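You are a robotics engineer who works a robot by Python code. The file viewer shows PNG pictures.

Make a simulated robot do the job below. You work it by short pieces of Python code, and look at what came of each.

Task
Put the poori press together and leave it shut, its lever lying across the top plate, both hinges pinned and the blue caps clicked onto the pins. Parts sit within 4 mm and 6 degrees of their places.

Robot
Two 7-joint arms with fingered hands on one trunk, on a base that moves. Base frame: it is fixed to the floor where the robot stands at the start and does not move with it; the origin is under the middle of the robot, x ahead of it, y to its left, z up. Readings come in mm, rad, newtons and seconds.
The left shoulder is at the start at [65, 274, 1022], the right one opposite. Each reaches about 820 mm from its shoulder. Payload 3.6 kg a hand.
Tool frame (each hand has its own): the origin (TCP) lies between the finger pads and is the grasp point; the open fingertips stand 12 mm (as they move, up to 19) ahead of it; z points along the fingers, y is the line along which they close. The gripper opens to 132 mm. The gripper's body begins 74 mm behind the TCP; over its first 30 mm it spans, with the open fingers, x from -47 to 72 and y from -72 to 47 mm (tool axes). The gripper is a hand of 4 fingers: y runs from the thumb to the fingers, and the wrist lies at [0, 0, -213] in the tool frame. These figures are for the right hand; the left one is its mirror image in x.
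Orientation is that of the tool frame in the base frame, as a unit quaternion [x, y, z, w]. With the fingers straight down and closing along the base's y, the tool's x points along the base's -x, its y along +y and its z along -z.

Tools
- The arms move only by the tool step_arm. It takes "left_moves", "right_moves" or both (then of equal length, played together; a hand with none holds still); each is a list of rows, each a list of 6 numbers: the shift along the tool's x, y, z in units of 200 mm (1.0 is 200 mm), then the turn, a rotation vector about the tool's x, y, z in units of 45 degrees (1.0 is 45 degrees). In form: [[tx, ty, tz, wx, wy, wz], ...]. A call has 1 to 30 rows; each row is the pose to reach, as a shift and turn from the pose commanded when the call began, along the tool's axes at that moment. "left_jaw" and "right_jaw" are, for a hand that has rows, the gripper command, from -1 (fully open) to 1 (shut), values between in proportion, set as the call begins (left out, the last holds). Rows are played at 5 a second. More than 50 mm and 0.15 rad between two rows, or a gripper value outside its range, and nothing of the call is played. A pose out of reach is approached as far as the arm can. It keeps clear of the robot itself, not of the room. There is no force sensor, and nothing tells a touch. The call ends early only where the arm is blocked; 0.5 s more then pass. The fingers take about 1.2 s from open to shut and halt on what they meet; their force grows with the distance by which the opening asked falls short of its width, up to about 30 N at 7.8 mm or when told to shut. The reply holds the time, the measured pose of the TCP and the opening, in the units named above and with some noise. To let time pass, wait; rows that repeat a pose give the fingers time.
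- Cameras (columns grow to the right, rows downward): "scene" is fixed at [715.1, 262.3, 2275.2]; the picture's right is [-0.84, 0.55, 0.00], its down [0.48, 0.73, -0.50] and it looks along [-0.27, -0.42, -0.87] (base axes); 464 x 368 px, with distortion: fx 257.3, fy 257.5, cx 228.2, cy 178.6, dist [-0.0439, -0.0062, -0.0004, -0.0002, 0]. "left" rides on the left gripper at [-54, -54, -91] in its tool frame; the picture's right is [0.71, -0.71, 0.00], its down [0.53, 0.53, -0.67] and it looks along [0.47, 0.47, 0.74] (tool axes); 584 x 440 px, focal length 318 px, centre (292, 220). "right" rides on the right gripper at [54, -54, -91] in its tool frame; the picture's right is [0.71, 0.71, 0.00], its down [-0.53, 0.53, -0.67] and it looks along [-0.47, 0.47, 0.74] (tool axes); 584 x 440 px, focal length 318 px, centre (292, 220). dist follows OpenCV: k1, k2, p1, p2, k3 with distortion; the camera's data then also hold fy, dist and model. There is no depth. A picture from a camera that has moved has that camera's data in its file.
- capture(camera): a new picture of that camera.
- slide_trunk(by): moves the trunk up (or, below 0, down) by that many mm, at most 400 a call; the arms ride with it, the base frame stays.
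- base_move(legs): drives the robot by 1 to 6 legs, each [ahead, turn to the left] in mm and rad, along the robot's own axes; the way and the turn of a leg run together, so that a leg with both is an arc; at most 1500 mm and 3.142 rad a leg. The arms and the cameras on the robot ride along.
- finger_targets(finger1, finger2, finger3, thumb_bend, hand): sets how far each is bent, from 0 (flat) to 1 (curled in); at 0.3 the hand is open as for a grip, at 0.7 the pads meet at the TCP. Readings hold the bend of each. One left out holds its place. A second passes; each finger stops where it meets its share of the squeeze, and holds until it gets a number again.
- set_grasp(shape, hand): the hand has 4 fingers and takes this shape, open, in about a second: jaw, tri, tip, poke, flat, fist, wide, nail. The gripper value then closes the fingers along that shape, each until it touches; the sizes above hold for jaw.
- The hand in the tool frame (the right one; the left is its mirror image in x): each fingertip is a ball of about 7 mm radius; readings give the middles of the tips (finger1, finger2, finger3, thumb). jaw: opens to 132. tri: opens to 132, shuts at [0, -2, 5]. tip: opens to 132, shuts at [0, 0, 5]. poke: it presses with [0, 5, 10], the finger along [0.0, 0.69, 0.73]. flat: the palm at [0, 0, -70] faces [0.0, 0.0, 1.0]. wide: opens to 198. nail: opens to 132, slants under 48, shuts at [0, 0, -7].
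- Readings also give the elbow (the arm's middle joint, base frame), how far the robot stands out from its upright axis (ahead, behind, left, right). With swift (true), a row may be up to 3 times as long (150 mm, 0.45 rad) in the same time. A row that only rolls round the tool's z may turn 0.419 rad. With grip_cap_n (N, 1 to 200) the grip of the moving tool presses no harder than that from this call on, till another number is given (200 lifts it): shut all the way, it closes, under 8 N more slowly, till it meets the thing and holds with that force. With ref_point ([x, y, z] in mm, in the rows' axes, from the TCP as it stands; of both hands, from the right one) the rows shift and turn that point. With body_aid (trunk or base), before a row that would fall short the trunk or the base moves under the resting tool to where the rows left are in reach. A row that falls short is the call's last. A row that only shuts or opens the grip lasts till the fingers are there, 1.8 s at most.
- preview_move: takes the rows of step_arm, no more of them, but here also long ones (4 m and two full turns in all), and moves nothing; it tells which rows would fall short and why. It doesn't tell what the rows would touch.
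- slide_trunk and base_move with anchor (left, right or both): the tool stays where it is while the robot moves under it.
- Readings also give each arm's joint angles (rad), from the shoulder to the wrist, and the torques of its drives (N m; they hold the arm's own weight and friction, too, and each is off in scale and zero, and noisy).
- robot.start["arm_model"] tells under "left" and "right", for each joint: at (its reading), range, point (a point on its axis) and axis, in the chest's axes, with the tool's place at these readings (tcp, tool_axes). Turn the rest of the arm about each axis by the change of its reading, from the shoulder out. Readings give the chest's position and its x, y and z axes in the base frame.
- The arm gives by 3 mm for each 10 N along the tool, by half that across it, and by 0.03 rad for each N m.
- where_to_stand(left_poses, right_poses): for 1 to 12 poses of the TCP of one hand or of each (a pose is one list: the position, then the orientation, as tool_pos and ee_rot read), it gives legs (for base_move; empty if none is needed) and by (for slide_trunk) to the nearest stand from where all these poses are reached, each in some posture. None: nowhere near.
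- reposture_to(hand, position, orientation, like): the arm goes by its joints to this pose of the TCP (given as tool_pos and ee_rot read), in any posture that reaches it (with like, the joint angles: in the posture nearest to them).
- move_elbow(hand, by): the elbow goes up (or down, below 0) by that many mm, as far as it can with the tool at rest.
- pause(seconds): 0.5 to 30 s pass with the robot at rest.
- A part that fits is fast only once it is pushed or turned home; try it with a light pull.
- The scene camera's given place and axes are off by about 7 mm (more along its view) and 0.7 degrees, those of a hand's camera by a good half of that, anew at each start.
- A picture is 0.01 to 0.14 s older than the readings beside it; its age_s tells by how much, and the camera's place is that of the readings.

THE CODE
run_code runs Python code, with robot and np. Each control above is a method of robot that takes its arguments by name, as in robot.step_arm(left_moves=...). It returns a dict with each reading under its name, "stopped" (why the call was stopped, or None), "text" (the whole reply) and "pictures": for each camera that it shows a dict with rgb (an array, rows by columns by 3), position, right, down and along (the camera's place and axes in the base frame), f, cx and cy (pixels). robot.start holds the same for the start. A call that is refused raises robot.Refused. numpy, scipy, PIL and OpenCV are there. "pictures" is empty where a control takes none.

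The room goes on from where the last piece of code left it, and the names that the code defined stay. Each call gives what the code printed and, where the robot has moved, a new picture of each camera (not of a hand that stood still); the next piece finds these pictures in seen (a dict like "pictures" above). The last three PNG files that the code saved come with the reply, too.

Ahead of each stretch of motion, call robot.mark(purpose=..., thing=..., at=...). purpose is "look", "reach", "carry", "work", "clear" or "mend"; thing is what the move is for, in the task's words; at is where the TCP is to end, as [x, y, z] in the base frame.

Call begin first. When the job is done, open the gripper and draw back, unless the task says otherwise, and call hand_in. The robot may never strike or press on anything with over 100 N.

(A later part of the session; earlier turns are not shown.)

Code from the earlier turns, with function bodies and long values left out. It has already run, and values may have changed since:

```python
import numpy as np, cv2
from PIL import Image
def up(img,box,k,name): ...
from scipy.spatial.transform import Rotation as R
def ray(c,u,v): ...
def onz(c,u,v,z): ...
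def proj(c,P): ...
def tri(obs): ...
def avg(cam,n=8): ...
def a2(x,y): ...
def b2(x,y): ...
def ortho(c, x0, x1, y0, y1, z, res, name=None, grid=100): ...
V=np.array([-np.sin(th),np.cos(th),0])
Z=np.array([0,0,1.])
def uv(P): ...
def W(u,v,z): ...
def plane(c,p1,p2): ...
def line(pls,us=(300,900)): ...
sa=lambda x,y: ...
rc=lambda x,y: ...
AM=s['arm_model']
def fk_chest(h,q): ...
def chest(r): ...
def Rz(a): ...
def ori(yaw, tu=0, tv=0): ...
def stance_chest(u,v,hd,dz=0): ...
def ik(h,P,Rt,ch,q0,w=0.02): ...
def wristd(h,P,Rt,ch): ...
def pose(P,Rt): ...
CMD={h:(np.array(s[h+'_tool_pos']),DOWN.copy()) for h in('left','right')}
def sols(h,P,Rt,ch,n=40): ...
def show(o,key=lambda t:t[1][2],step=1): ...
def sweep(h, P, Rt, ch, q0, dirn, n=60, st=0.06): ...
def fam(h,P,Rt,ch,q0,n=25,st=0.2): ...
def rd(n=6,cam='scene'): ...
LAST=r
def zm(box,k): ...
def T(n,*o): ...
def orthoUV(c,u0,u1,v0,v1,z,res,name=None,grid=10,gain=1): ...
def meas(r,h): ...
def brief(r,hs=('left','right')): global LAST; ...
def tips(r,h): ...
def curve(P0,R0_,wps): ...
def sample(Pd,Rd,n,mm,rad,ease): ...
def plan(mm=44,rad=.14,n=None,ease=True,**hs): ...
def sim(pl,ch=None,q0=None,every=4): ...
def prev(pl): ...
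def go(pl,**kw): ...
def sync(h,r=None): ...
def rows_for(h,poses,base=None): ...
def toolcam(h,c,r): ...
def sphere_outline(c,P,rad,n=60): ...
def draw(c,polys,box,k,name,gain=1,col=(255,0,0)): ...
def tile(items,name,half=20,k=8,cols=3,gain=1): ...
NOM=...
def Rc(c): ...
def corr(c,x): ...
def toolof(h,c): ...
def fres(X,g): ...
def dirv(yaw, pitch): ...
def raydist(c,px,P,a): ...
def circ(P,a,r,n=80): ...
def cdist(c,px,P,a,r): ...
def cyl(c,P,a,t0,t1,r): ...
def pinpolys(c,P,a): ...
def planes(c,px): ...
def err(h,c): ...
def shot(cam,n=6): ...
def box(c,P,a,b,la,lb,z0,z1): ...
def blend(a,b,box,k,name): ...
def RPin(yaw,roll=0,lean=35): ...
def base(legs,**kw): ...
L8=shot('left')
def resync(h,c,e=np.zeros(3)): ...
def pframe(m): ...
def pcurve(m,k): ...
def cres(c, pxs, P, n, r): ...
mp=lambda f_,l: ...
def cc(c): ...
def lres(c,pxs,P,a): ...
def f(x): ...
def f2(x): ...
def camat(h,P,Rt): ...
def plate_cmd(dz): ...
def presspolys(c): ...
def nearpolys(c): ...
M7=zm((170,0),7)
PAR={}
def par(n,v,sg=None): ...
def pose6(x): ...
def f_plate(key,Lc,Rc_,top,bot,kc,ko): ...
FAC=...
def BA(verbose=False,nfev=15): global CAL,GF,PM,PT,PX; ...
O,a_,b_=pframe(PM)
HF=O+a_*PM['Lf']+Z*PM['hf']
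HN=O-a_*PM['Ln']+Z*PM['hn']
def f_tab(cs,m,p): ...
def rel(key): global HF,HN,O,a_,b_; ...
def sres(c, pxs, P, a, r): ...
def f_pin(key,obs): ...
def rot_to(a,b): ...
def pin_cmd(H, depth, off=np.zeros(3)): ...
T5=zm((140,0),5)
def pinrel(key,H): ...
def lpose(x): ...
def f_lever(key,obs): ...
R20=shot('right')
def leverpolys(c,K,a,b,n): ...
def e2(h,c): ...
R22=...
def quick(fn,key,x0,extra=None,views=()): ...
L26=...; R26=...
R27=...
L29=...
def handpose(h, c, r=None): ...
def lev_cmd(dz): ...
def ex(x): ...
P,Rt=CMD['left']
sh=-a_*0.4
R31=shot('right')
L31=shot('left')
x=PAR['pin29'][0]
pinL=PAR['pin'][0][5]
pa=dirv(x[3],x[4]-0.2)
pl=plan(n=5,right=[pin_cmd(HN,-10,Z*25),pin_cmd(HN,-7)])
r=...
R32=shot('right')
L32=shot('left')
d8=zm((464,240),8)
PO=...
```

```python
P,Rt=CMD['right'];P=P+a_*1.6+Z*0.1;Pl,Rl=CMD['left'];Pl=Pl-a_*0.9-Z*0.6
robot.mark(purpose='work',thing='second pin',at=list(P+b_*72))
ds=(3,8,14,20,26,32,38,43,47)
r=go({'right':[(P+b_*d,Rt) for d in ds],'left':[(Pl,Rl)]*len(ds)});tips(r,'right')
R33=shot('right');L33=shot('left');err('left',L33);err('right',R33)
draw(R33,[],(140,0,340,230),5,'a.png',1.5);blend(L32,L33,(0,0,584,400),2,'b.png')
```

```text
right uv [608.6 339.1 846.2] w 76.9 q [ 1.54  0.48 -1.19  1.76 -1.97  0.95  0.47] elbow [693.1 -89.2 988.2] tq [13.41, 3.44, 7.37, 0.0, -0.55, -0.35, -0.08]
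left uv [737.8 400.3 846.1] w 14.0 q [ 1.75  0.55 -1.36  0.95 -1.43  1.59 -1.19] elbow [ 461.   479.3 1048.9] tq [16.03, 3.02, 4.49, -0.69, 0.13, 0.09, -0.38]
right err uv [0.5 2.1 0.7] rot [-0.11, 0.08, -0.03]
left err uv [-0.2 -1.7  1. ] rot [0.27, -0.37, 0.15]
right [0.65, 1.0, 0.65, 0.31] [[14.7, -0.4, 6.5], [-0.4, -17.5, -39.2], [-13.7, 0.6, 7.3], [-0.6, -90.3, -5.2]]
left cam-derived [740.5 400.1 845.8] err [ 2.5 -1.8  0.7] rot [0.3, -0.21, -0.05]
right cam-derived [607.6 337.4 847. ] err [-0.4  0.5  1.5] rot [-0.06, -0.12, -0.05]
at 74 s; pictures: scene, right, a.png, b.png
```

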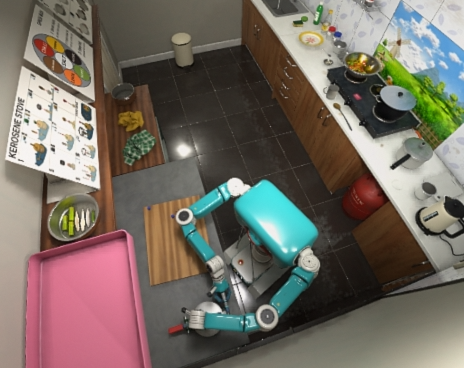

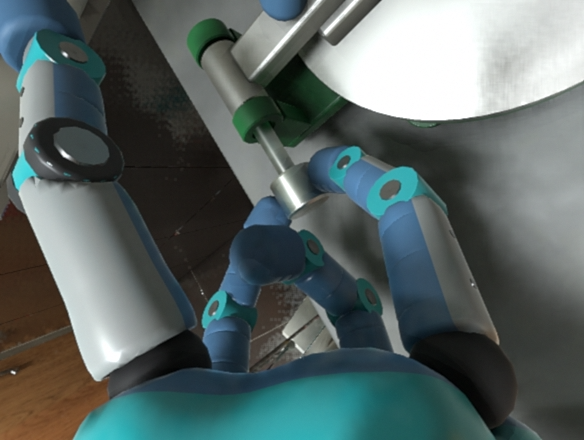

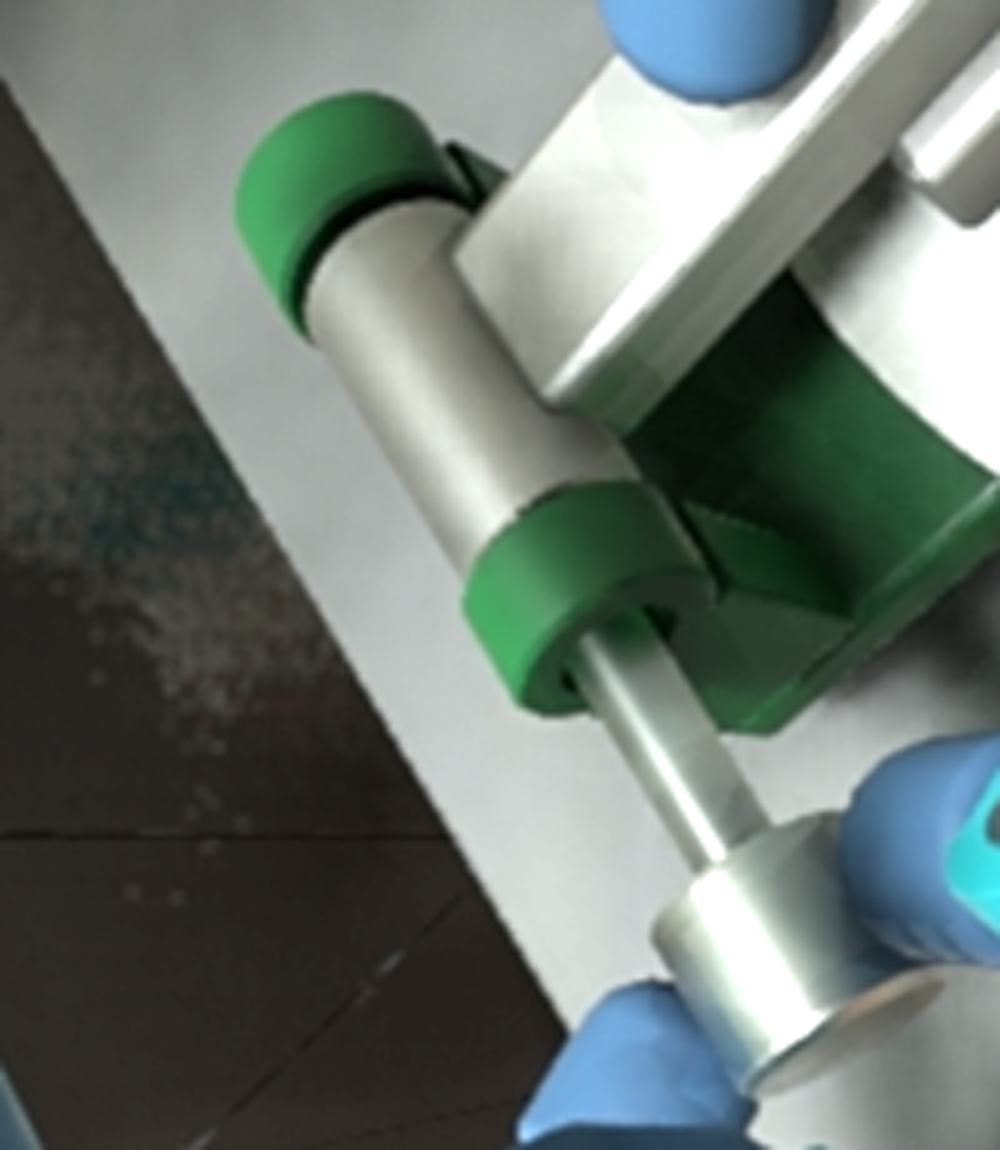

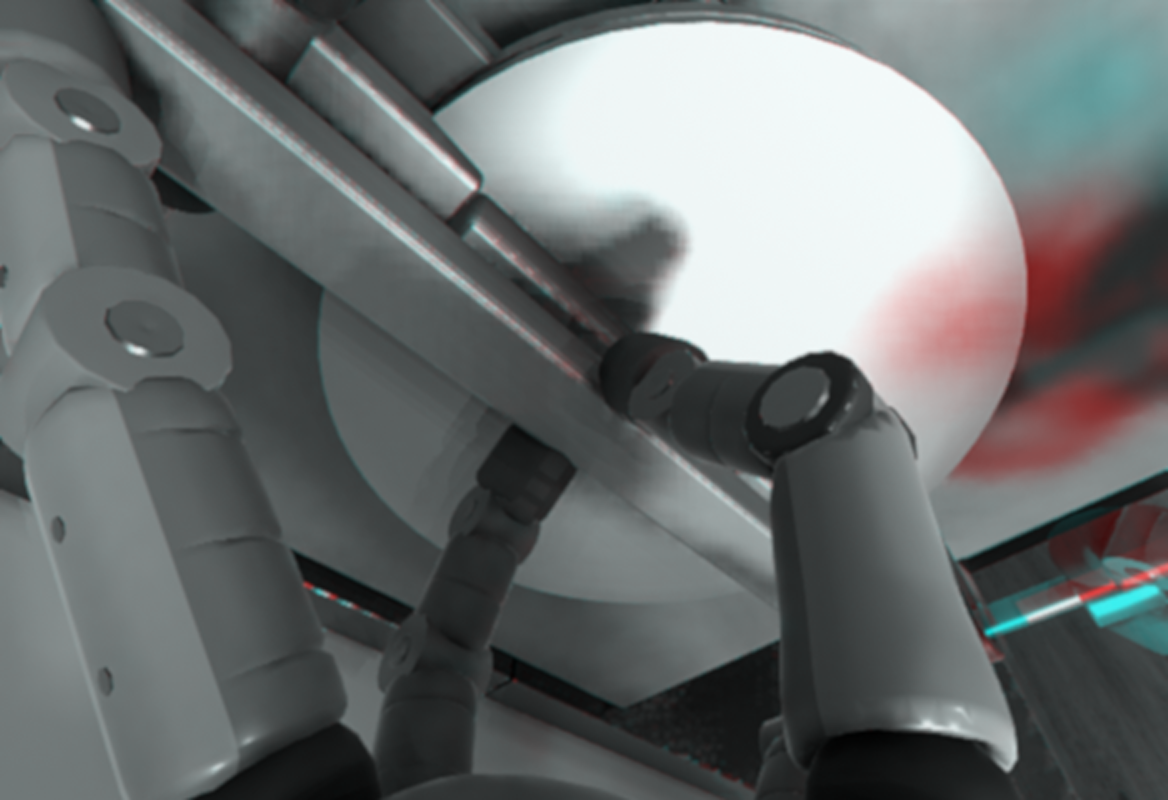

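```python
P,Rt=CMD['right']
r=go({'right':[(P+b_*d-Z*0.4,Rt) for d in(5,10,15,19,22.5,25)]});tips(r,'right')
R34=shot('right');L34=shot('left');err('left',L34);err('right',R34)
draw(R34,[],(170,10,370,230),5,'a.png',1.5);blend(L33,L34,(0,0,584,400),2,'b.png')
```

```text
right uv [608.9 359.2 844.9] w 76.3 q [ 1.56  0.41 -1.2   1.67 -1.96  0.94  0.44] elbow [684.8 -65.2 983.6] tq [13.41, 3.63, 6.63, -0.89, -0.54, -0.18, -0.15]
right err uv [ 0.7 -2.7 -0.2] rot [-0.11, 0.08, -0.03]
right [0.65, 1.0, 0.65, 0.31] [[14.7, -0.4, 6.5], [-0.4, -17.5, -39.2], [-13.7, 0.6, 7.3], [-0.6, -90.3, -5.2]]
left cam-derived [738.7 400.2 845.8] err [ 0.7 -1.7  0.8] rot [0.28, -0.23, 0.07]
right cam-derived [609.1 359.8 845.4] err [ 0.9 -2.1  0.3] rot [0.01, -0.02, 0.01]
at 75 s; pictures: scene, right, a.png, b.png
```

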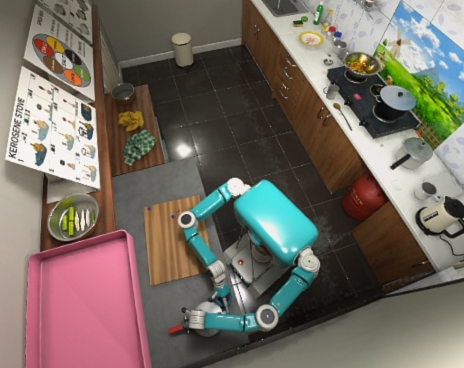

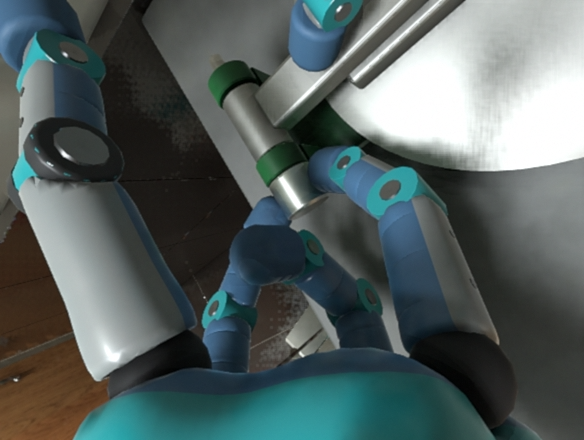

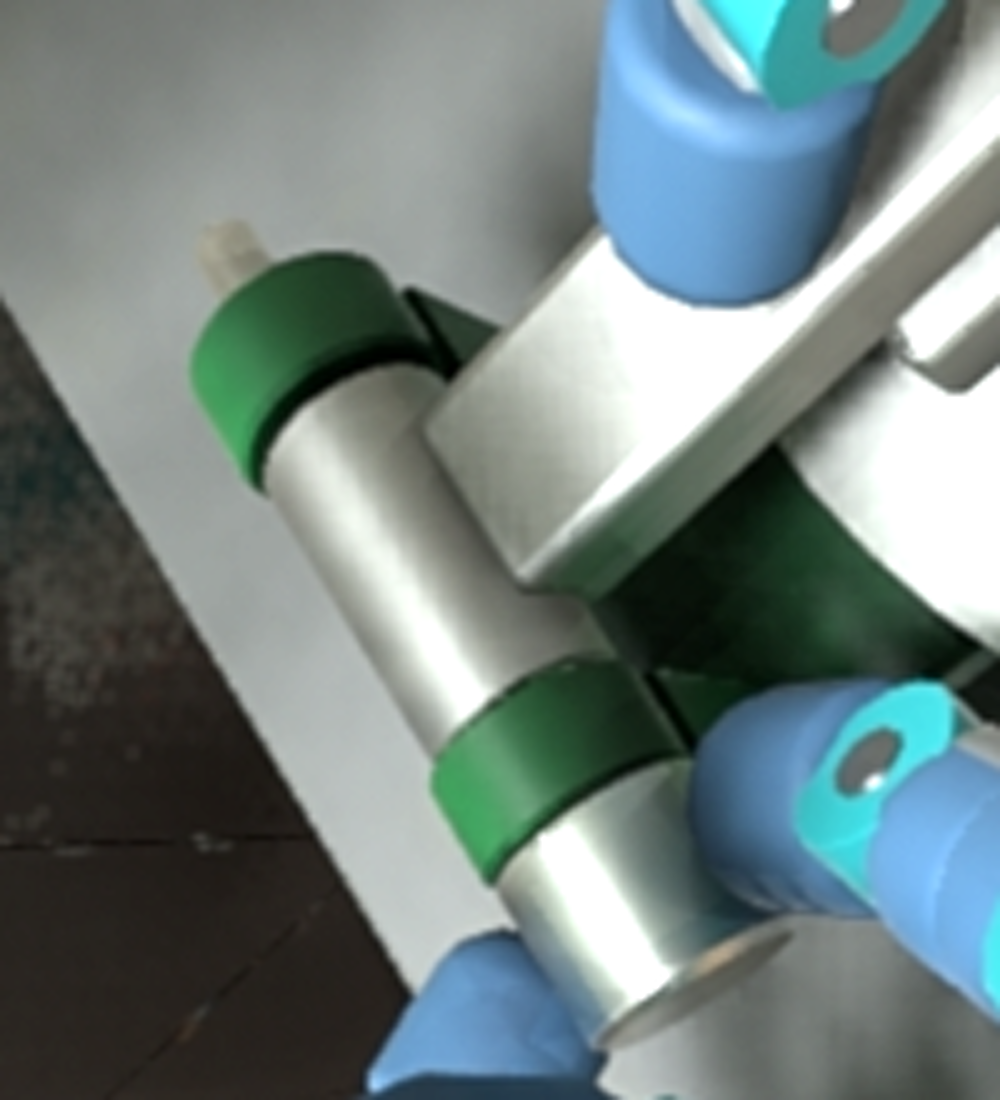

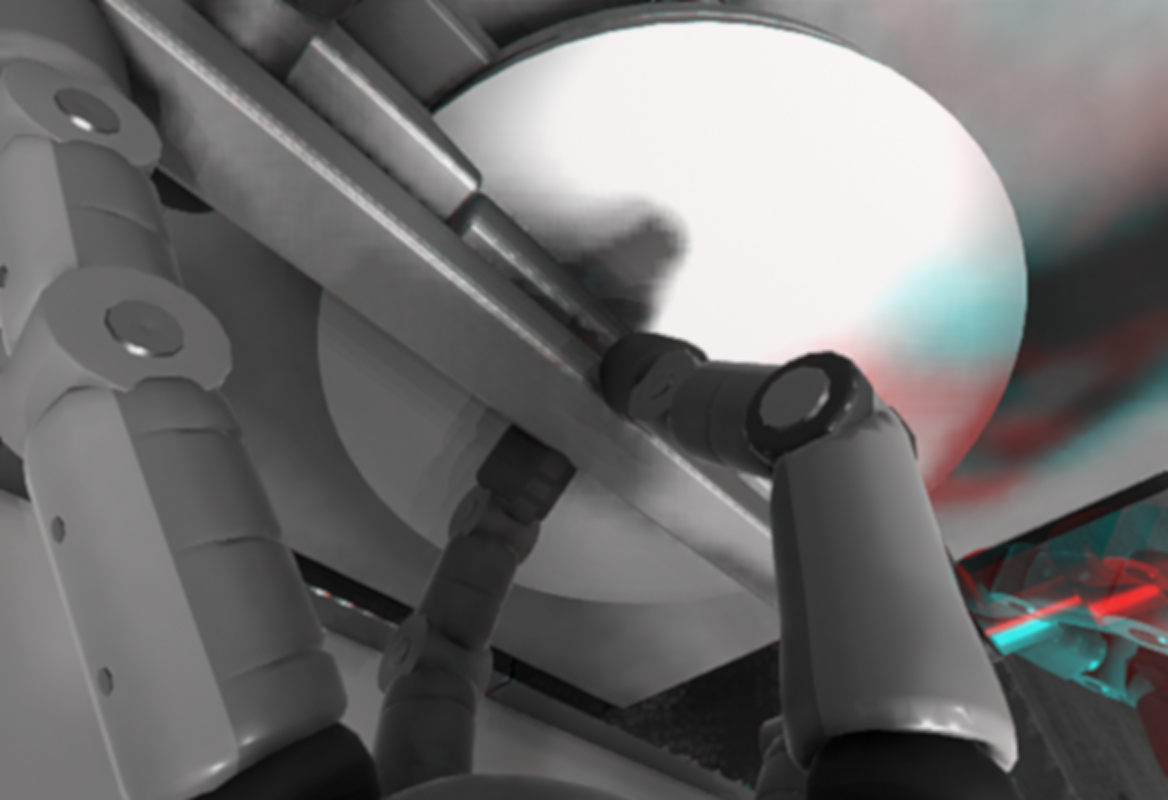

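```python
tR=corr(NOM['right'],CAL['right'])
def onplane(c,px,n,d):
    o,v=ray(c,*px);return o+v*(d-o@n)/(v@n)
print('curled f2 PIP',onplane(tR,(367,298),ex_:=np.array([1.,0,0]),8.3),'DIP',onplane(tR,(315,246),ex_,7))
ey_=np.array([0,1.,0])
print('f1 .56 PIP',onplane(tR,(443,164),ey_,-8.3),'DIP',onplane(tR,(385.7,132.5),ey_,-7))
print('f1 closed PIP',onplane(tR,(391,190),ey_,-8.3),'DIP',onplane(tR,(344,162),ey_,-7))
print('f1 open PIP',onplane(tR,(487,151),ey_,-8.3),'DIP',onplane(tR,(479,72.5),ey_,-7))
print('thumb spread PIP',onplane(tR,(82,146),ex_,9.5),'DIP',onplane(tR,(73,52),ex_,7))
ims=[draw(R20,[],(275,20,335,75),9,None),draw(R26,[],(258,0,318,55),9,None),draw(R27,[],(275,0,335,55),9,None),draw(L26,[],(524,205,584,260),9,None)]
Image.fromarray(np.vstack([np.hstack(ims[:2]),np.hstack(ims[2:])])).save('a.png')
for nm,o in dict(far=[(R20,zm((250,20),6)(325,570)),(R22,zm((170,40),4)(340,257)),(R27,(337,62))],near=[(R20,zm((250,20),6)(226,683)),(R22,zm((170,40),4)(241,365)),(R27,(329,90))]).items():
    print(nm,*[uv(tri([(cc(c),*p) for c,p in o])[0]),tri([(cc(c),*p) for c,p in o])[1]])
```

```text
curled f2 PIP [  8.3  22.2 -36.4] DIP [  7.   -1.  -27.3]
f1 .56 PIP [ 51.2  -8.3 -36.7] DIP [42.7 -7.  -8.4]
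f1 closed PIP [ 38.4  -8.3 -34.1] DIP [26.9 -7.  -6.9]
f1 open PIP [ 59.1  -8.3 -40.8] DIP [ 69.   -7.  -13.4]
thumb spread PIP [  9.5 -65.2 -47.1] DIP [  7. -79. -20.]
far [ 751.2 -231.4  802.4] [0.9 0.3 1.2]
near [ 734.9 -230.7  802.8] [1.1 0.4 1.2]
at 75 s; pictures: a.png
```

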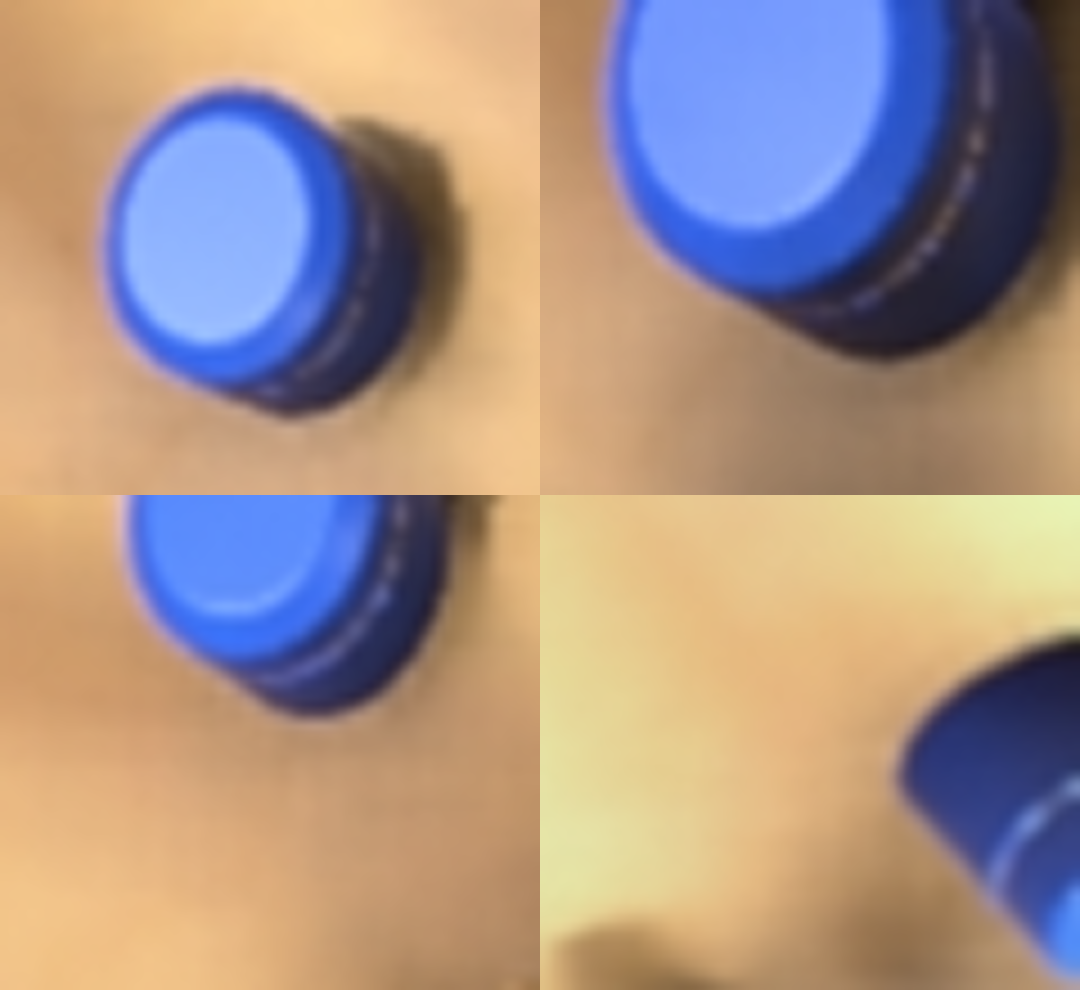

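```python
def f_cap(key,obs):
    # pose: mouth centre u,v,z and the axis (toward the closed end) as a vector
    def f(cs,m,p):
        x=p[key];P=W(*x[:3]);a=capaxis(x);rc_,hs,hc,h,rt=p['cap'];res=[]
        for c,k,px in obs:
            c=cs(c)
            if k=='sil':res.append(sres(c,px,P,a,rc_))
            else:
                t,r_={'mouth':(0,rc_),'seam':(hs,rc_),'cham':(hc,rc_),'top':(h,rt),'top0':(h,0),'hole0':(0,0)}[k];res.append(cres(c,px,P+a*t,a,r_))
        return np.concatenate(res)/.7
    return f
def capaxis(x):return dirv(x[3],x[4])
z1=zm((275,20),9);z2=zm((258,0),9);z3=zm((275,0),9);z4=zm((524,205),9)
ob=[(R20,'top',mp(z1,[(122,250),(150,160),(230,115),(300,175),(305,270),(210,347),(140,305)])),(R20,'cham',mp(z1,[(352,230),(320,330),(240,385)])),(R20,'seam',mp(z1,[(373,230),(345,320),(275,392)])),(R20,'mouth',mp(z1,[(420,260),(385,365),(295,417)])),
(R26,'top',mp(z2,[(85,90),(130,195),(215,228),(310,165),(348,50)])),(R26,'cham',mp(z2,[(410,60),(370,200),(240,297)])),(R26,'seam',mp(z2,[(448,80),(410,210),(320,305)])),(R26,'mouth',mp(z2,[(522,150),(470,290),(350,360)])),
(R27,'top',mp(z3,[(150,30),(185,100),(240,120),(315,60)])),(R27,'cham',mp(z3,[(378,20),(335,120),(250,165)])),(R27,'seam',mp(z3,[(400,30),(365,125),(280,188)])),(R27,'mouth',mp(z3,[(447,60),(405,170),(315,222)])),
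(L26,'mouth',mp(z4,[(358,280),(420,190),(530,138)])),(L26,'sil',mp(z4,[(370,300),(500,470)])),(L26,'seam',mp(z4,[(458,390),(485,330),(535,290)])),(L8,'top0',[(44.5,393.8)])]
fc=f_cap('c',ob)
def fn(cs,m,p):
    y=p['cc'];p=dict(p);p['c']=np.r_[y[:3],0,90];p['cap']=y[3:];return fc(cs,m,p)
y=quick(fn,'cc',[778.5,-204.5,791.5,8.2,9,14,16.5,6],lambda x:[(x[2]-791.6)/.7],(R20,R26,R27,L26,L8))
par('cap',y[3:]);CAP1=W(*y[:3]);print(uv(PT['cap2']),uv(PT['cap1']))
```

```text
cc [779.13, -203.18, 791.69, 8.85, 9.52, 13.63, 16.16, 6.74] [0.4 0.5 0.5 0.3 0.3 0.4 0.8 0.1] 
 res [ 0.1 -0.1  0.5 -0.1  0.8  0.4 -0.  -0.   0.2  0.3 -0.  -1.2  0.2  0.2 -0.4 -0.3  0.6 -0.2 -0.1 -0.3 -0.3 -0.6 -0.2  0.6  0.2 -0.5  0.4  0.9  0.4 -0.1 -0.6
 -0.6  0.4 -0.1 -0.1  0.3 -0.1 -0.2  0.   0.8 -0.2 -0.5 -0.1 -0.3  0.1 -0.1 -1.   1.1 -0.6  0.2  0.3  0.1  0.6  0.1]
[ 908.8 -300.3  807.9] [ 778.5 -204.4  805.9]
at 75 s; pictures: none, as the robot has not moved
```

```python
cs_=shot('scene');cl_=shot('left');cr_=shot('right')
up(cs_['rgb'],(0,0,464,368),2,'s.png');up(cl_['rgb'],(0,0,584,440),2,'l.png');up(cr_['rgb'],(0,0,584,440),2,'r.png')
print(LAST.keys())
brief(LAST); tips(LAST,'left'); tips(LAST,'right')
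```

```text
dict_keys(['stopped', 'text', 'time', 'left_tool_pos', 'left_ee_rot', 'left_grip_width', 'left_shape', 'left_bend', 'left_fingertips', 'left_joint angles', 'left_joint torques', 'left_elbow', 'right_tool_pos', 'right_ee_rot', 'right_grip_width', 'right_shape', 'right_bend', 'right_fingertips', 'right_joint angles', 'right_joint torques', 'right_elbow', "right joints allow a turn about the tool's z of", 'trunk travel left (down, up)', 'robot x, y, heading', 'stands out', 'chest position', 'chest axes', 'pictures'])
left uv [737.7 400.2 846.1] w 14.0 q [ 1.75  0.55 -1.36  0.95 -1.43  1.59 -1.19] elbow [ 461.   479.3 1048.9] tq [16.11, 2.53, 4.52, -1.19, 0.08, 0.13, -0.4]
right uv [608.9 359.2 844.9] w 76.3 q [ 1.56  0.41 -1.2   1.67 -1.96  0.94  0.44] elbow [684.8 -65.2 983.6] tq [13.41, 3.63, 6.63, -0.89, -0.54, -0.18, -0.15]
left [0.12, 0.67, 0.12, 0.66] [[-90.2, -0.4, -4.4], [-0.1, 11.6, 4.8], [89.7, -0.3, -4.4], [0.3, -12.2, 3.6]]
right [0.65, 1.0, 0.65, 0.31] [[14.7, -0.4, 6.5], [-0.4, -17.5, -39.2], [-13.7, 0.6, 7.3], [-0.6, -90.3, -5.2]]
at 75 s; pictures: s.png, l.png, r.png
```

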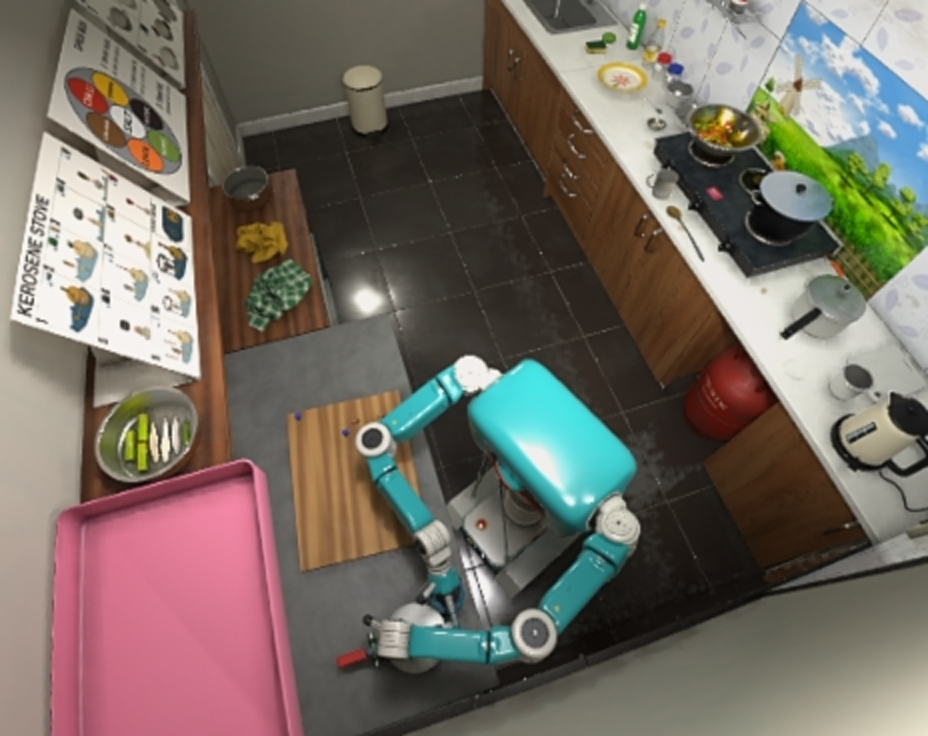

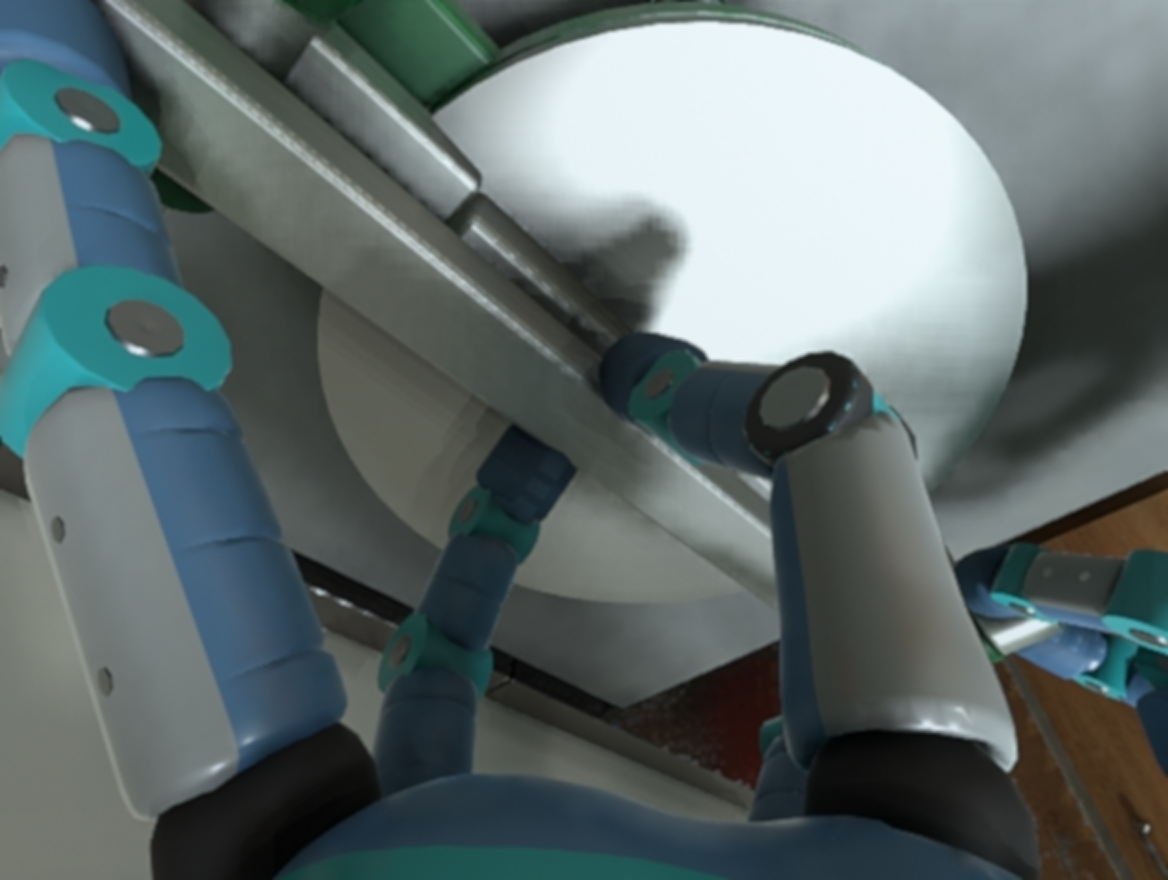

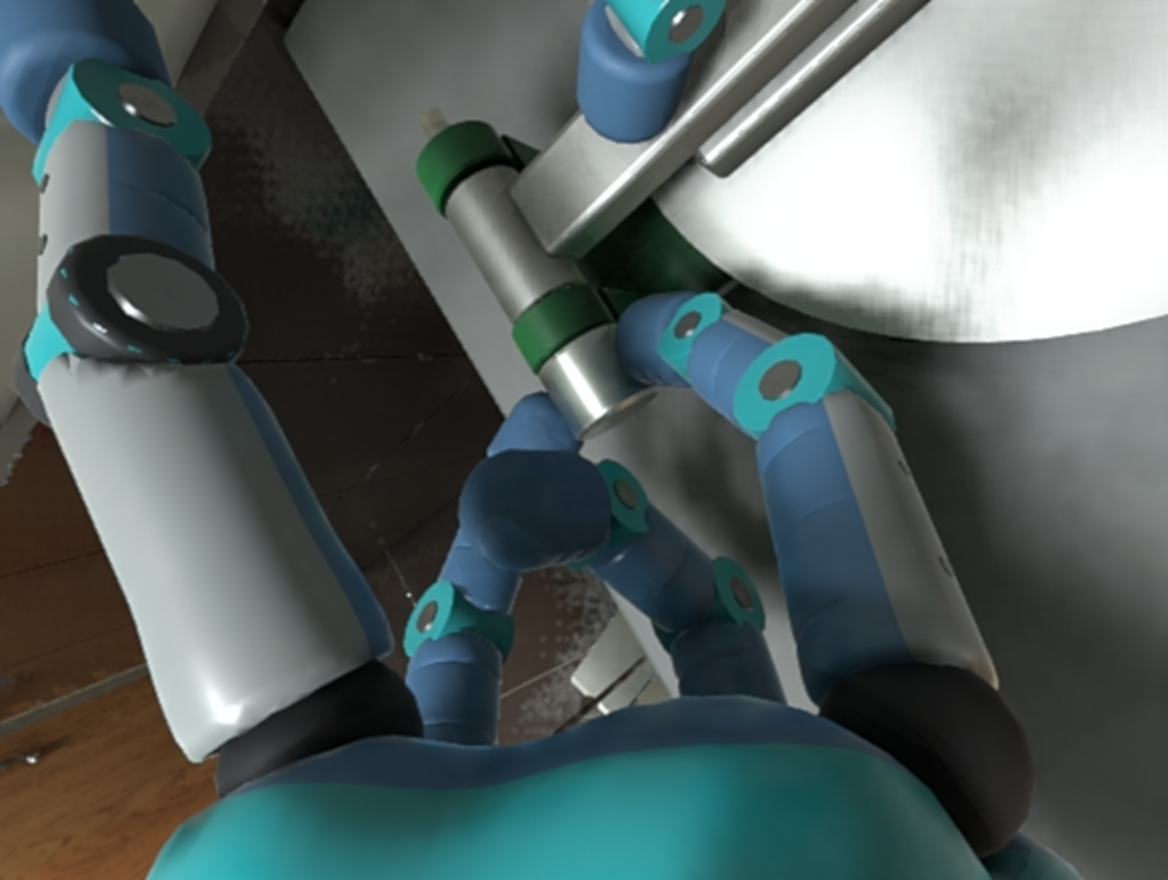

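```python
print(AM['left']['range']); print(AM['right']['range'])
print(LAST['trunk travel left (down, up)'],LAST['stands out'],uv(LAST['chest position']))
print(PM)
```

```text
[[-1.15192, 2.96706], [-0.40143, 2.56563], [-2.56563, 2.56563], [0.03491, 2.51327], [-2.86234, 2.86234], [-2.00713, 2.00713], [-3.00197, 3.00197]]
[[-1.15192, 2.96706], [-0.40143, 2.56563], [-2.56563, 2.56563], [0.03491, 2.51327], [-2.86234, 2.86234], [-2.00713, 2.00713], [-3.00197, 3.00197]]
[-274.0, 401.0] [699.0, 250.0, 375.0, 358.0] [250.3  64.1 996.4]
{'cu': np.float64(714.2051873527034), 'cv': np.float64(400.37047774890107), 'psi': np.float64(-0.1651136120787179), 'rw': np.float64(68.47835971572076), 'zw': np.float64(811.1369616894164), 'rg': np.float64(79.98184880820928), 'zg': np.float64(810.3778639697472), 'zb': np.float64(800.984867822578), 'Lf': np.float64(105.93086039054117), 'hf': np.float64(821.2081079287361), 'Ln': np.float64(105.88068796077191), 'hn': np.float64(839.6772095041163), 'wo': np.float64(25.842400397725495), 'wi': np.float64(15.84538764690646), 'rl': np.float64(9.411971300492485), 'rc': np.float64(5.824935014893037)}
at 75 s; pictures: none, as the robot has not moved
```

```python
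ch=chest(LAST)
np.set_printoptions(precision=1,suppress=True,linewidth=200)
def study(h,P,Rt,q0,ch=ch,step=3):
    F=fam(h,P,Rt,ch,q0,n=14,st=.2)
    print('  wristd %.0f'%wristd(h,P,Rt,ch))
    for q,el,m in F[::step]:
        print('   ',np.array2string(q,precision=2),el,'%.2f'%m)
q0=np.array(LAST['left_joint angles']);q0[6]=2.0
for nm,H,rolls in(('far',HF,(15,22,33)),('near',HN,(0,-15,-28))):
    for ro in rolls:
        Rt=RPin(180,ro,0);P=H+V*37-Rt[:,2]*7.5
        print(nm,ro);study('left',P,Rt,q0)
```

```text
far 15
  wristd 589
    [ 2.    0.33 -2.46  0.62 -0.36  1.03  1.5 ] [ 480.   409.5 1087.3] 0.11
    [ 1.92  0.4  -2.08  0.63 -0.79  1.1   1.63] [ 476.6  431.  1073.9] 0.49
    [ 1.81  0.44 -1.68  0.63 -1.2   1.21  1.7 ] [ 474.5  446.4 1052.1] 0.60
    [ 1.69  0.43 -1.27  0.63 -1.6   1.34  1.73] [ 474.3  452.2 1024.9] 0.59
    [ 1.58  0.37 -0.85  0.63 -1.99  1.48  1.7 ] [476.2 446.6 997.7] 0.53
    [ 1.51  0.27 -0.45  0.62 -2.39  1.59  1.62] [479.8 430.7 975.7] 0.42
    [ 1.48  0.15 -0.04  0.62 -2.8   1.66  1.5 ] [484.2 407.9 962.6] 0.06
far 22
  wristd 563
    [ 2.09  0.41 -2.48  0.91 -0.38  0.75  1.55] [ 465.7  422.3 1123.5] 0.08
    [ 1.99  0.51 -2.16  0.92 -0.81  0.84  1.74] [ 460.   453.9 1105.4] 0.41
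    [ 1.85  0.58 -1.78  0.92 -1.21  0.98  1.85] [ 455.6  479.7 1074.4] 0.78
    [ 1.68  0.58 -1.38  0.92 -1.57  1.17  1.89] [ 453.8  493.1 1033.2] 0.84
    [ 1.52  0.51 -0.97  0.92 -1.92  1.36  1.86] [455.4 489.5 988.6] 0.65
    [ 1.4   0.38 -0.57  0.91 -2.28  1.52  1.76] [460.3 468.3 949.1] 0.48
    [ 1.34  0.21 -0.19  0.91 -2.66  1.64  1.61] [467.3 433.7 922.3] 0.20
far 33
  wristd 527
    [ 2.17  0.49 -2.51  1.2  -0.49  0.38  1.66] [ 449.5  435.7 1150.7] 0.05
    [ 2.08  0.59 -2.28  1.2  -0.93  0.48  1.94] [ 442.6  467.8 1134.3] 0.29
    [ 1.92  0.69 -1.95  1.21 -1.33  0.65  2.09] [ 434.7  502.5 1101.1] 0.62
    [ 1.71  0.73 -1.55  1.21 -1.64  0.88  2.12] [ 428.8  527.1 1051. ] 0.88
    [ 1.49  0.68 -1.13  1.21 -1.92  1.11  2.06] [427.  531.8 992.4] 0.90
    [ 1.32  0.54 -0.73  1.2  -2.21  1.32  1.93] [430.2 513.1 934.7] 0.65
    [ 1.2   0.34 -0.35  1.19 -2.53  1.5   1.75] [437.9 472.5 888.9] 0.33
near 0
  wristd 439
    [ 2.41  0.76 -2.5   1.69 -0.62  0.87  1.79] [ 374.9  472.2 1227.6] 0.06
    [ 2.23  0.92 -2.18  1.7  -0.94  1.05  2.01] [ 364.7  525.9 1188.8] 0.39
    [ 1.97  1.02 -1.79  1.7  -1.19  1.27  2.14] [ 359.8  565.7 1134.5] 0.74
    [ 1.68  1.02 -1.37  1.7  -1.39  1.51  2.21] [ 360.9  587.2 1071.6] 0.49
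    [ 1.41  0.92 -0.96  1.7  -1.59  1.78  2.23] [ 368.3  588.5 1001.8] 0.23
near -15
  wristd 494
    [ 2.33  0.58 -2.56  1.4  -0.39  1.2   1.61] [ 417.5  437.8 1201.8] 0.00
    [ 2.17  0.75 -2.21  1.41 -0.73  1.33  1.83] [ 407.3  492.6 1171.3] 0.35
    [ 1.95  0.85 -1.82  1.42 -1.01  1.52  1.99] [ 401.6  533.5 1123. ] 0.49
    [ 1.7   0.86 -1.41  1.42 -1.26  1.74  2.1 ] [ 401.2  555.3 1063.8] 0.27
    [ 1.47  0.77 -1.    1.41 -1.52  1.99  2.14] [406.5 555.4 999.1] 0.02
near -28
  wristd 538
    [ 2.18  0.48 -2.5   1.12 -0.39  1.54  1.59] [ 449.   431.3 1155.2] 0.06
    [ 2.03  0.63 -2.11  1.12 -0.73  1.66  1.78] [ 440.5  477.8 1126.5] 0.35
    [ 1.83  0.69 -1.7   1.13 -1.03  1.83  1.93] [ 435.5  509.5 1081.8] 0.18
at 75 s; pictures: none, as the robot has not moved
```

```python
print(CAP1, type(CAP1))
C1=W(779.1,-203.2,791.7)
PZ=7.3
def pinch(C,Rt,pz=PZ):return C-Rt[:,2]*pz
Rc1=RPin(165,0,55)
Pg1=pinch(C1+Z*10,Rc1)
P0,R0=CMD['right']
wr=[(P0-R0[:,2]*32-Z*0,R0),(W(650,230,890),RPin(177,0,46)),(W(745,-130,880),RPin(167,0,54)),(Pg1+Z*42,Rc1)]
PL0,RL0=CMD['left']
N=26
plr=plan(right=wr,n=N)['right']
for sg in(1,-1):
    wl=[(PL0+Z*32,RL0),(W(725,396,898),ori(sg*60)),(W(710,390,905),ori(sg*120)),(W(698,385,905),ori(180))]
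    pll=[(PL0,RL0)]*3+plan(left=wl,n=N-3,rad=.149,ease=False)['left']
    print(sg);sim({'left':pll},every=6)
sim({'right':plr})
```

```text
[ 692.9 -410.1  791.7] <class 'numpy.ndarray'>
1
left 5 [ 1.81  0.56 -1.35  0.92 -1.39  1.66 -0.89] el [ 458.5  474.3 1073.6] e 0.0 m 0.35
left 11 [ 1.84  0.61 -1.38  1.03 -1.35  1.64  0.02] el [ 449.6  485.6 1085.9] e 0.0 m 0.37
left 17 [ 1.87  0.66 -1.43  1.12 -1.3   1.61  0.91] el [ 441.5  493.7 1097.5] e 0.0 m 0.39
left 23 [ 1.91  0.69 -1.49  1.19 -1.24  1.57  1.78] el [ 434.6  498.9 1108.4] e 0.0 m 0.44
left 25 [ 1.92  0.7  -1.51  1.21 -1.22  1.56  2.07] el [ 432.5  499.8 1112.5] e 0.0 m 0.45
-1
left 5 [ 1.8   0.55 -1.33  0.91 -1.41  1.67 -1.52] el [ 459.1  474.1 1071.2] e 0.0 m 0.34
left 11 [ 1.8   0.6  -1.29  1.03 -1.42  1.69 -2.3 ] el [ 451.4  487.  1074.6] e 0.0 m 0.32
left 17 [ 1.7   0.63 -1.09  1.2  -1.57  1.78 -3.  ] el [ 444.7  504.5 1053. ] e 11.8 m 0.00
left 18 [ 1.7   0.67 -1.11  1.32 -1.57  1.74 -3.  ] el [ 437.3  514.7 1055.3] e 30.2 m 0.00
left 19 [ 1.71  0.71 -1.15  1.42 -1.57  1.7  -3.  ] el [ 430.8  522.3 1060.9] e 49.2 m 0.00
left 20 [ 1.74  0.75 -1.21  1.53 -1.57  1.64 -3.  ] el [ 424.6  527.7 1070.8] e 68.5 m 0.00
left 21 [ 1.8   0.78 -1.31  1.63 -1.57  1.56 -3.  ] el [ 417.6  530.9 1087.6] e 87.6 m 0.00
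left 22 [ 1.91  0.82 -1.49  1.74 -1.57  1.4  -3.  ] el [ 407.8  528.9 1118.5] e 106.1 m 0.00
left 23 [ 2.26  0.81 -1.99  1.89 -1.57  0.95 -3.  ] el [ 386.   493.5 1198.7] e 122.2 m 0.00
left 24 [ 2.59  0.59 -2.57  1.98 -1.69  0.28 -3.  ] el [ 372.   403.5 1264.2] e 127.7 m 0.00
left 25 [ 2.59  0.6  -2.57  2.   -1.84  0.25 -3.  ] el [ 371.5  408.1 1263.1] e 131.3 m 0.00
right 3 [ 1.53  0.65 -1.12  1.91 -1.91  0.98  0.48] el [ 703.5 -134.8 1001.1] e 0.0 m 0.60
right 7 [ 1.4   0.97 -1.05  2.15 -1.85  0.92  0.44] el [ 699.7 -240.9 1002.8] e 0.0 m 0.37
right 11 [ 1.24  1.33 -0.96  2.3  -1.7   0.76  0.26] el [ 655.5 -348.2 1018.6] e 0.0 m 0.22
right 15 [ 1.01  1.71 -0.89  2.32 -1.28  0.54 -0.23] el [ 576.4 -426.2 1061.2] e 0.0 m 0.19
right 19 [ 0.91  2.01 -1.03  2.22 -0.44  0.48 -1.17] el [ 507.1 -448.8 1115.4] e 0.0 m 0.29
right 23 [ 0.95  2.08 -1.3   1.99 -0.08  0.68 -1.67] el [ 489.5 -453.3 1121.6] e 0.0 m 0.49
right 25 [ 0.94  2.05 -1.35  1.9  -0.02  0.73 -1.77] el [ 494.6 -453.7 1116. ] e 0.0 m 0.51
at 75 s; pictures: none, as the robot has not moved
```

```python
robot.mark(purpose='clear',thing='near hinge pin',at=list(map(float,P0-R0[:,2]*32)))
r=robot.finger_targets(finger1=0.57,finger3=0.57,hand='right');brief(r);tips(r,'right')
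wl=[(PL0+Z*32,RL0),(W(731,395,898),ori(60)),(W(720,388,905),ori(120)),(W(710,382,905),ori(180))]
pll=[(PL0,RL0)]*3+plan(left=wl,n=N-3,rad=.149,ease=False)['left']
pl={'left':pll,'right':plr}
for h in pl:
    ps=[CMD[h]]+pl[h]
    print(h,max(np.linalg.norm(a[0]-b[0]) for a,b in zip(ps,ps[1:])),max(R.from_matrix(a[1].T@b[1]).magnitude() for a,b in zip(ps,ps[1:])))
prev(pl);
```

```text
left uv [737.7 400.2 846.1] w 14.0 q [ 1.75  0.55 -1.36  0.95 -1.43  1.59 -1.19] elbow [ 461.   479.3 1048.9] tq [16.11, 3.22, 4.6, -0.82, 0.05, 0.06, -0.35]
right uv [608.3 360.6 844.1] w 80.3 q [ 1.56  0.41 -1.2   1.66 -1.96  0.94  0.44] elbow [685.8 -61.9 985.8] tq [13.13, 3.53, 6.9, 0.23, -0.46, -0.2, -0.1]
right [0.56, 1.0, 0.56, 0.31] [[29.3, -0.5, 6.4], [-0.4, -17.5, -39.2], [-28.4, 0.2, 5.2], [-0.6, -90.3, -5.2]]
left 33.60293387789619 0.14094248712072913
right 24.98816800731026 0.018719729197727124
preview: every row is in reach
left fingertips at the last pose, as now bent (base frame): [[701.0, 195.0, 910.0], [784.0, 159.0, 900.0], [874.0, 146.0, 910.0], [790.0, 182.0, 901.0]]
right fingertips at the last pose, as now bent (base frame): [[718.0, -427.0, 845.0], [679.0, -435.0, 885.0], [668.0, -398.0, 846.0], [715.0, -375.0, 925.0]]
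at 76 s; pictures: scene, right
```

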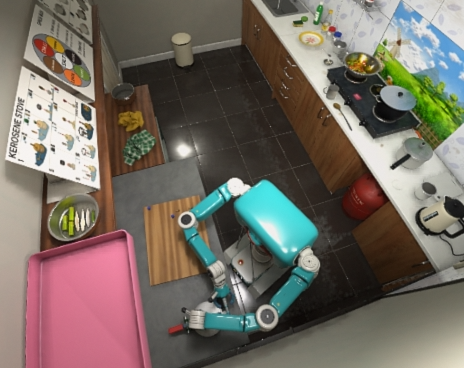

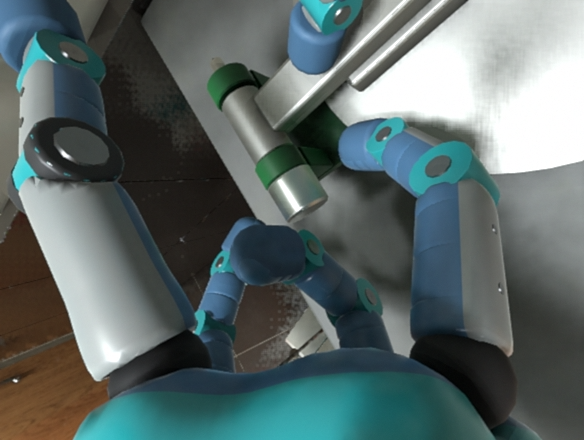

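```python
robot.mark(purpose='reach',thing='first blue cap',at=list(map(float,Pg1)))
r=go(pl,left_jaw=0.35);tips(r,'left');tips(r,'right')
cr40=shot('right');cl40=shot('left')
e=err('right',cr40);err('left',cl40)
c=cc(cr40)
def cappolys(c,M,a):
    rc_,hs,hc,h,rt=PAR['cap'][0]
    return cyl(c,M,a,0,hc,rc_)+[proj(c,circ(M+a*h,a,rt))]
q=proj(c,C1)[0];print(q)
bx=(int(q[0])-60,int(q[1])-60,int(q[0])+60,int(q[1])+50)
draw(c,cappolys(c,C1,Z),bx,8,'a.png')
up(cl40['rgb'],(0,0,584,440),2,'l.png')
```

```text
left uv [709.5 380.7 903.4] w 41.3 q [ 1.9   0.65 -1.49  1.14 -1.24  1.58  2.05] elbow [ 440.9  487.7 1106.7] tq [16.46, 2.67, 5.26, -1.99, -0.04, -0.05, -0.37]
right uv [ 780.  -209.6  848.4] w 80.3 q [ 0.82  2.05 -1.24  1.9   0.    0.74 -1.78] elbow [ 497.9 -454.6 1121.2] tq [4.26, 9.8, 5.38, -2.36, 0.09, 0.31, -0.04]
left err uv [-0.5 -1.3 -1.6] rot [-0.03, 0.23, -0.21]
right err uv [ 2.4 -0.6  0.5] rot [-0.32, 0.03, 0.3]
left [0.09, 0.57, 0.06, 0.57] [[-92.2, 0.4, -6.4], [-0.2, 28.1, 5.1], [96.2, -0.2, -9.5], [-0.1, -27.7, 5.6]]
right [0.56, 1.0, 0.56, 0.31] [[30.7, -0.2, 4.9], [-0.4, -17.5, -39.2], [-28.4, 0.2, 5.2], [-0.6, -90.3, -5.2]]
right cam-derived [ 779.1 -210.2  847.5] err [ 1.5 -1.3 -0.4] rot [-0.26, 0.02, 0.1]
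left cam-derived [709.4 380.6 903.7] err [-0.6 -1.4 -1.3] rot [0.01, 0.25, -0.25]
[349.1 203.8]
at 83 s; pictures: scene, right, left, a.png, l.png
```

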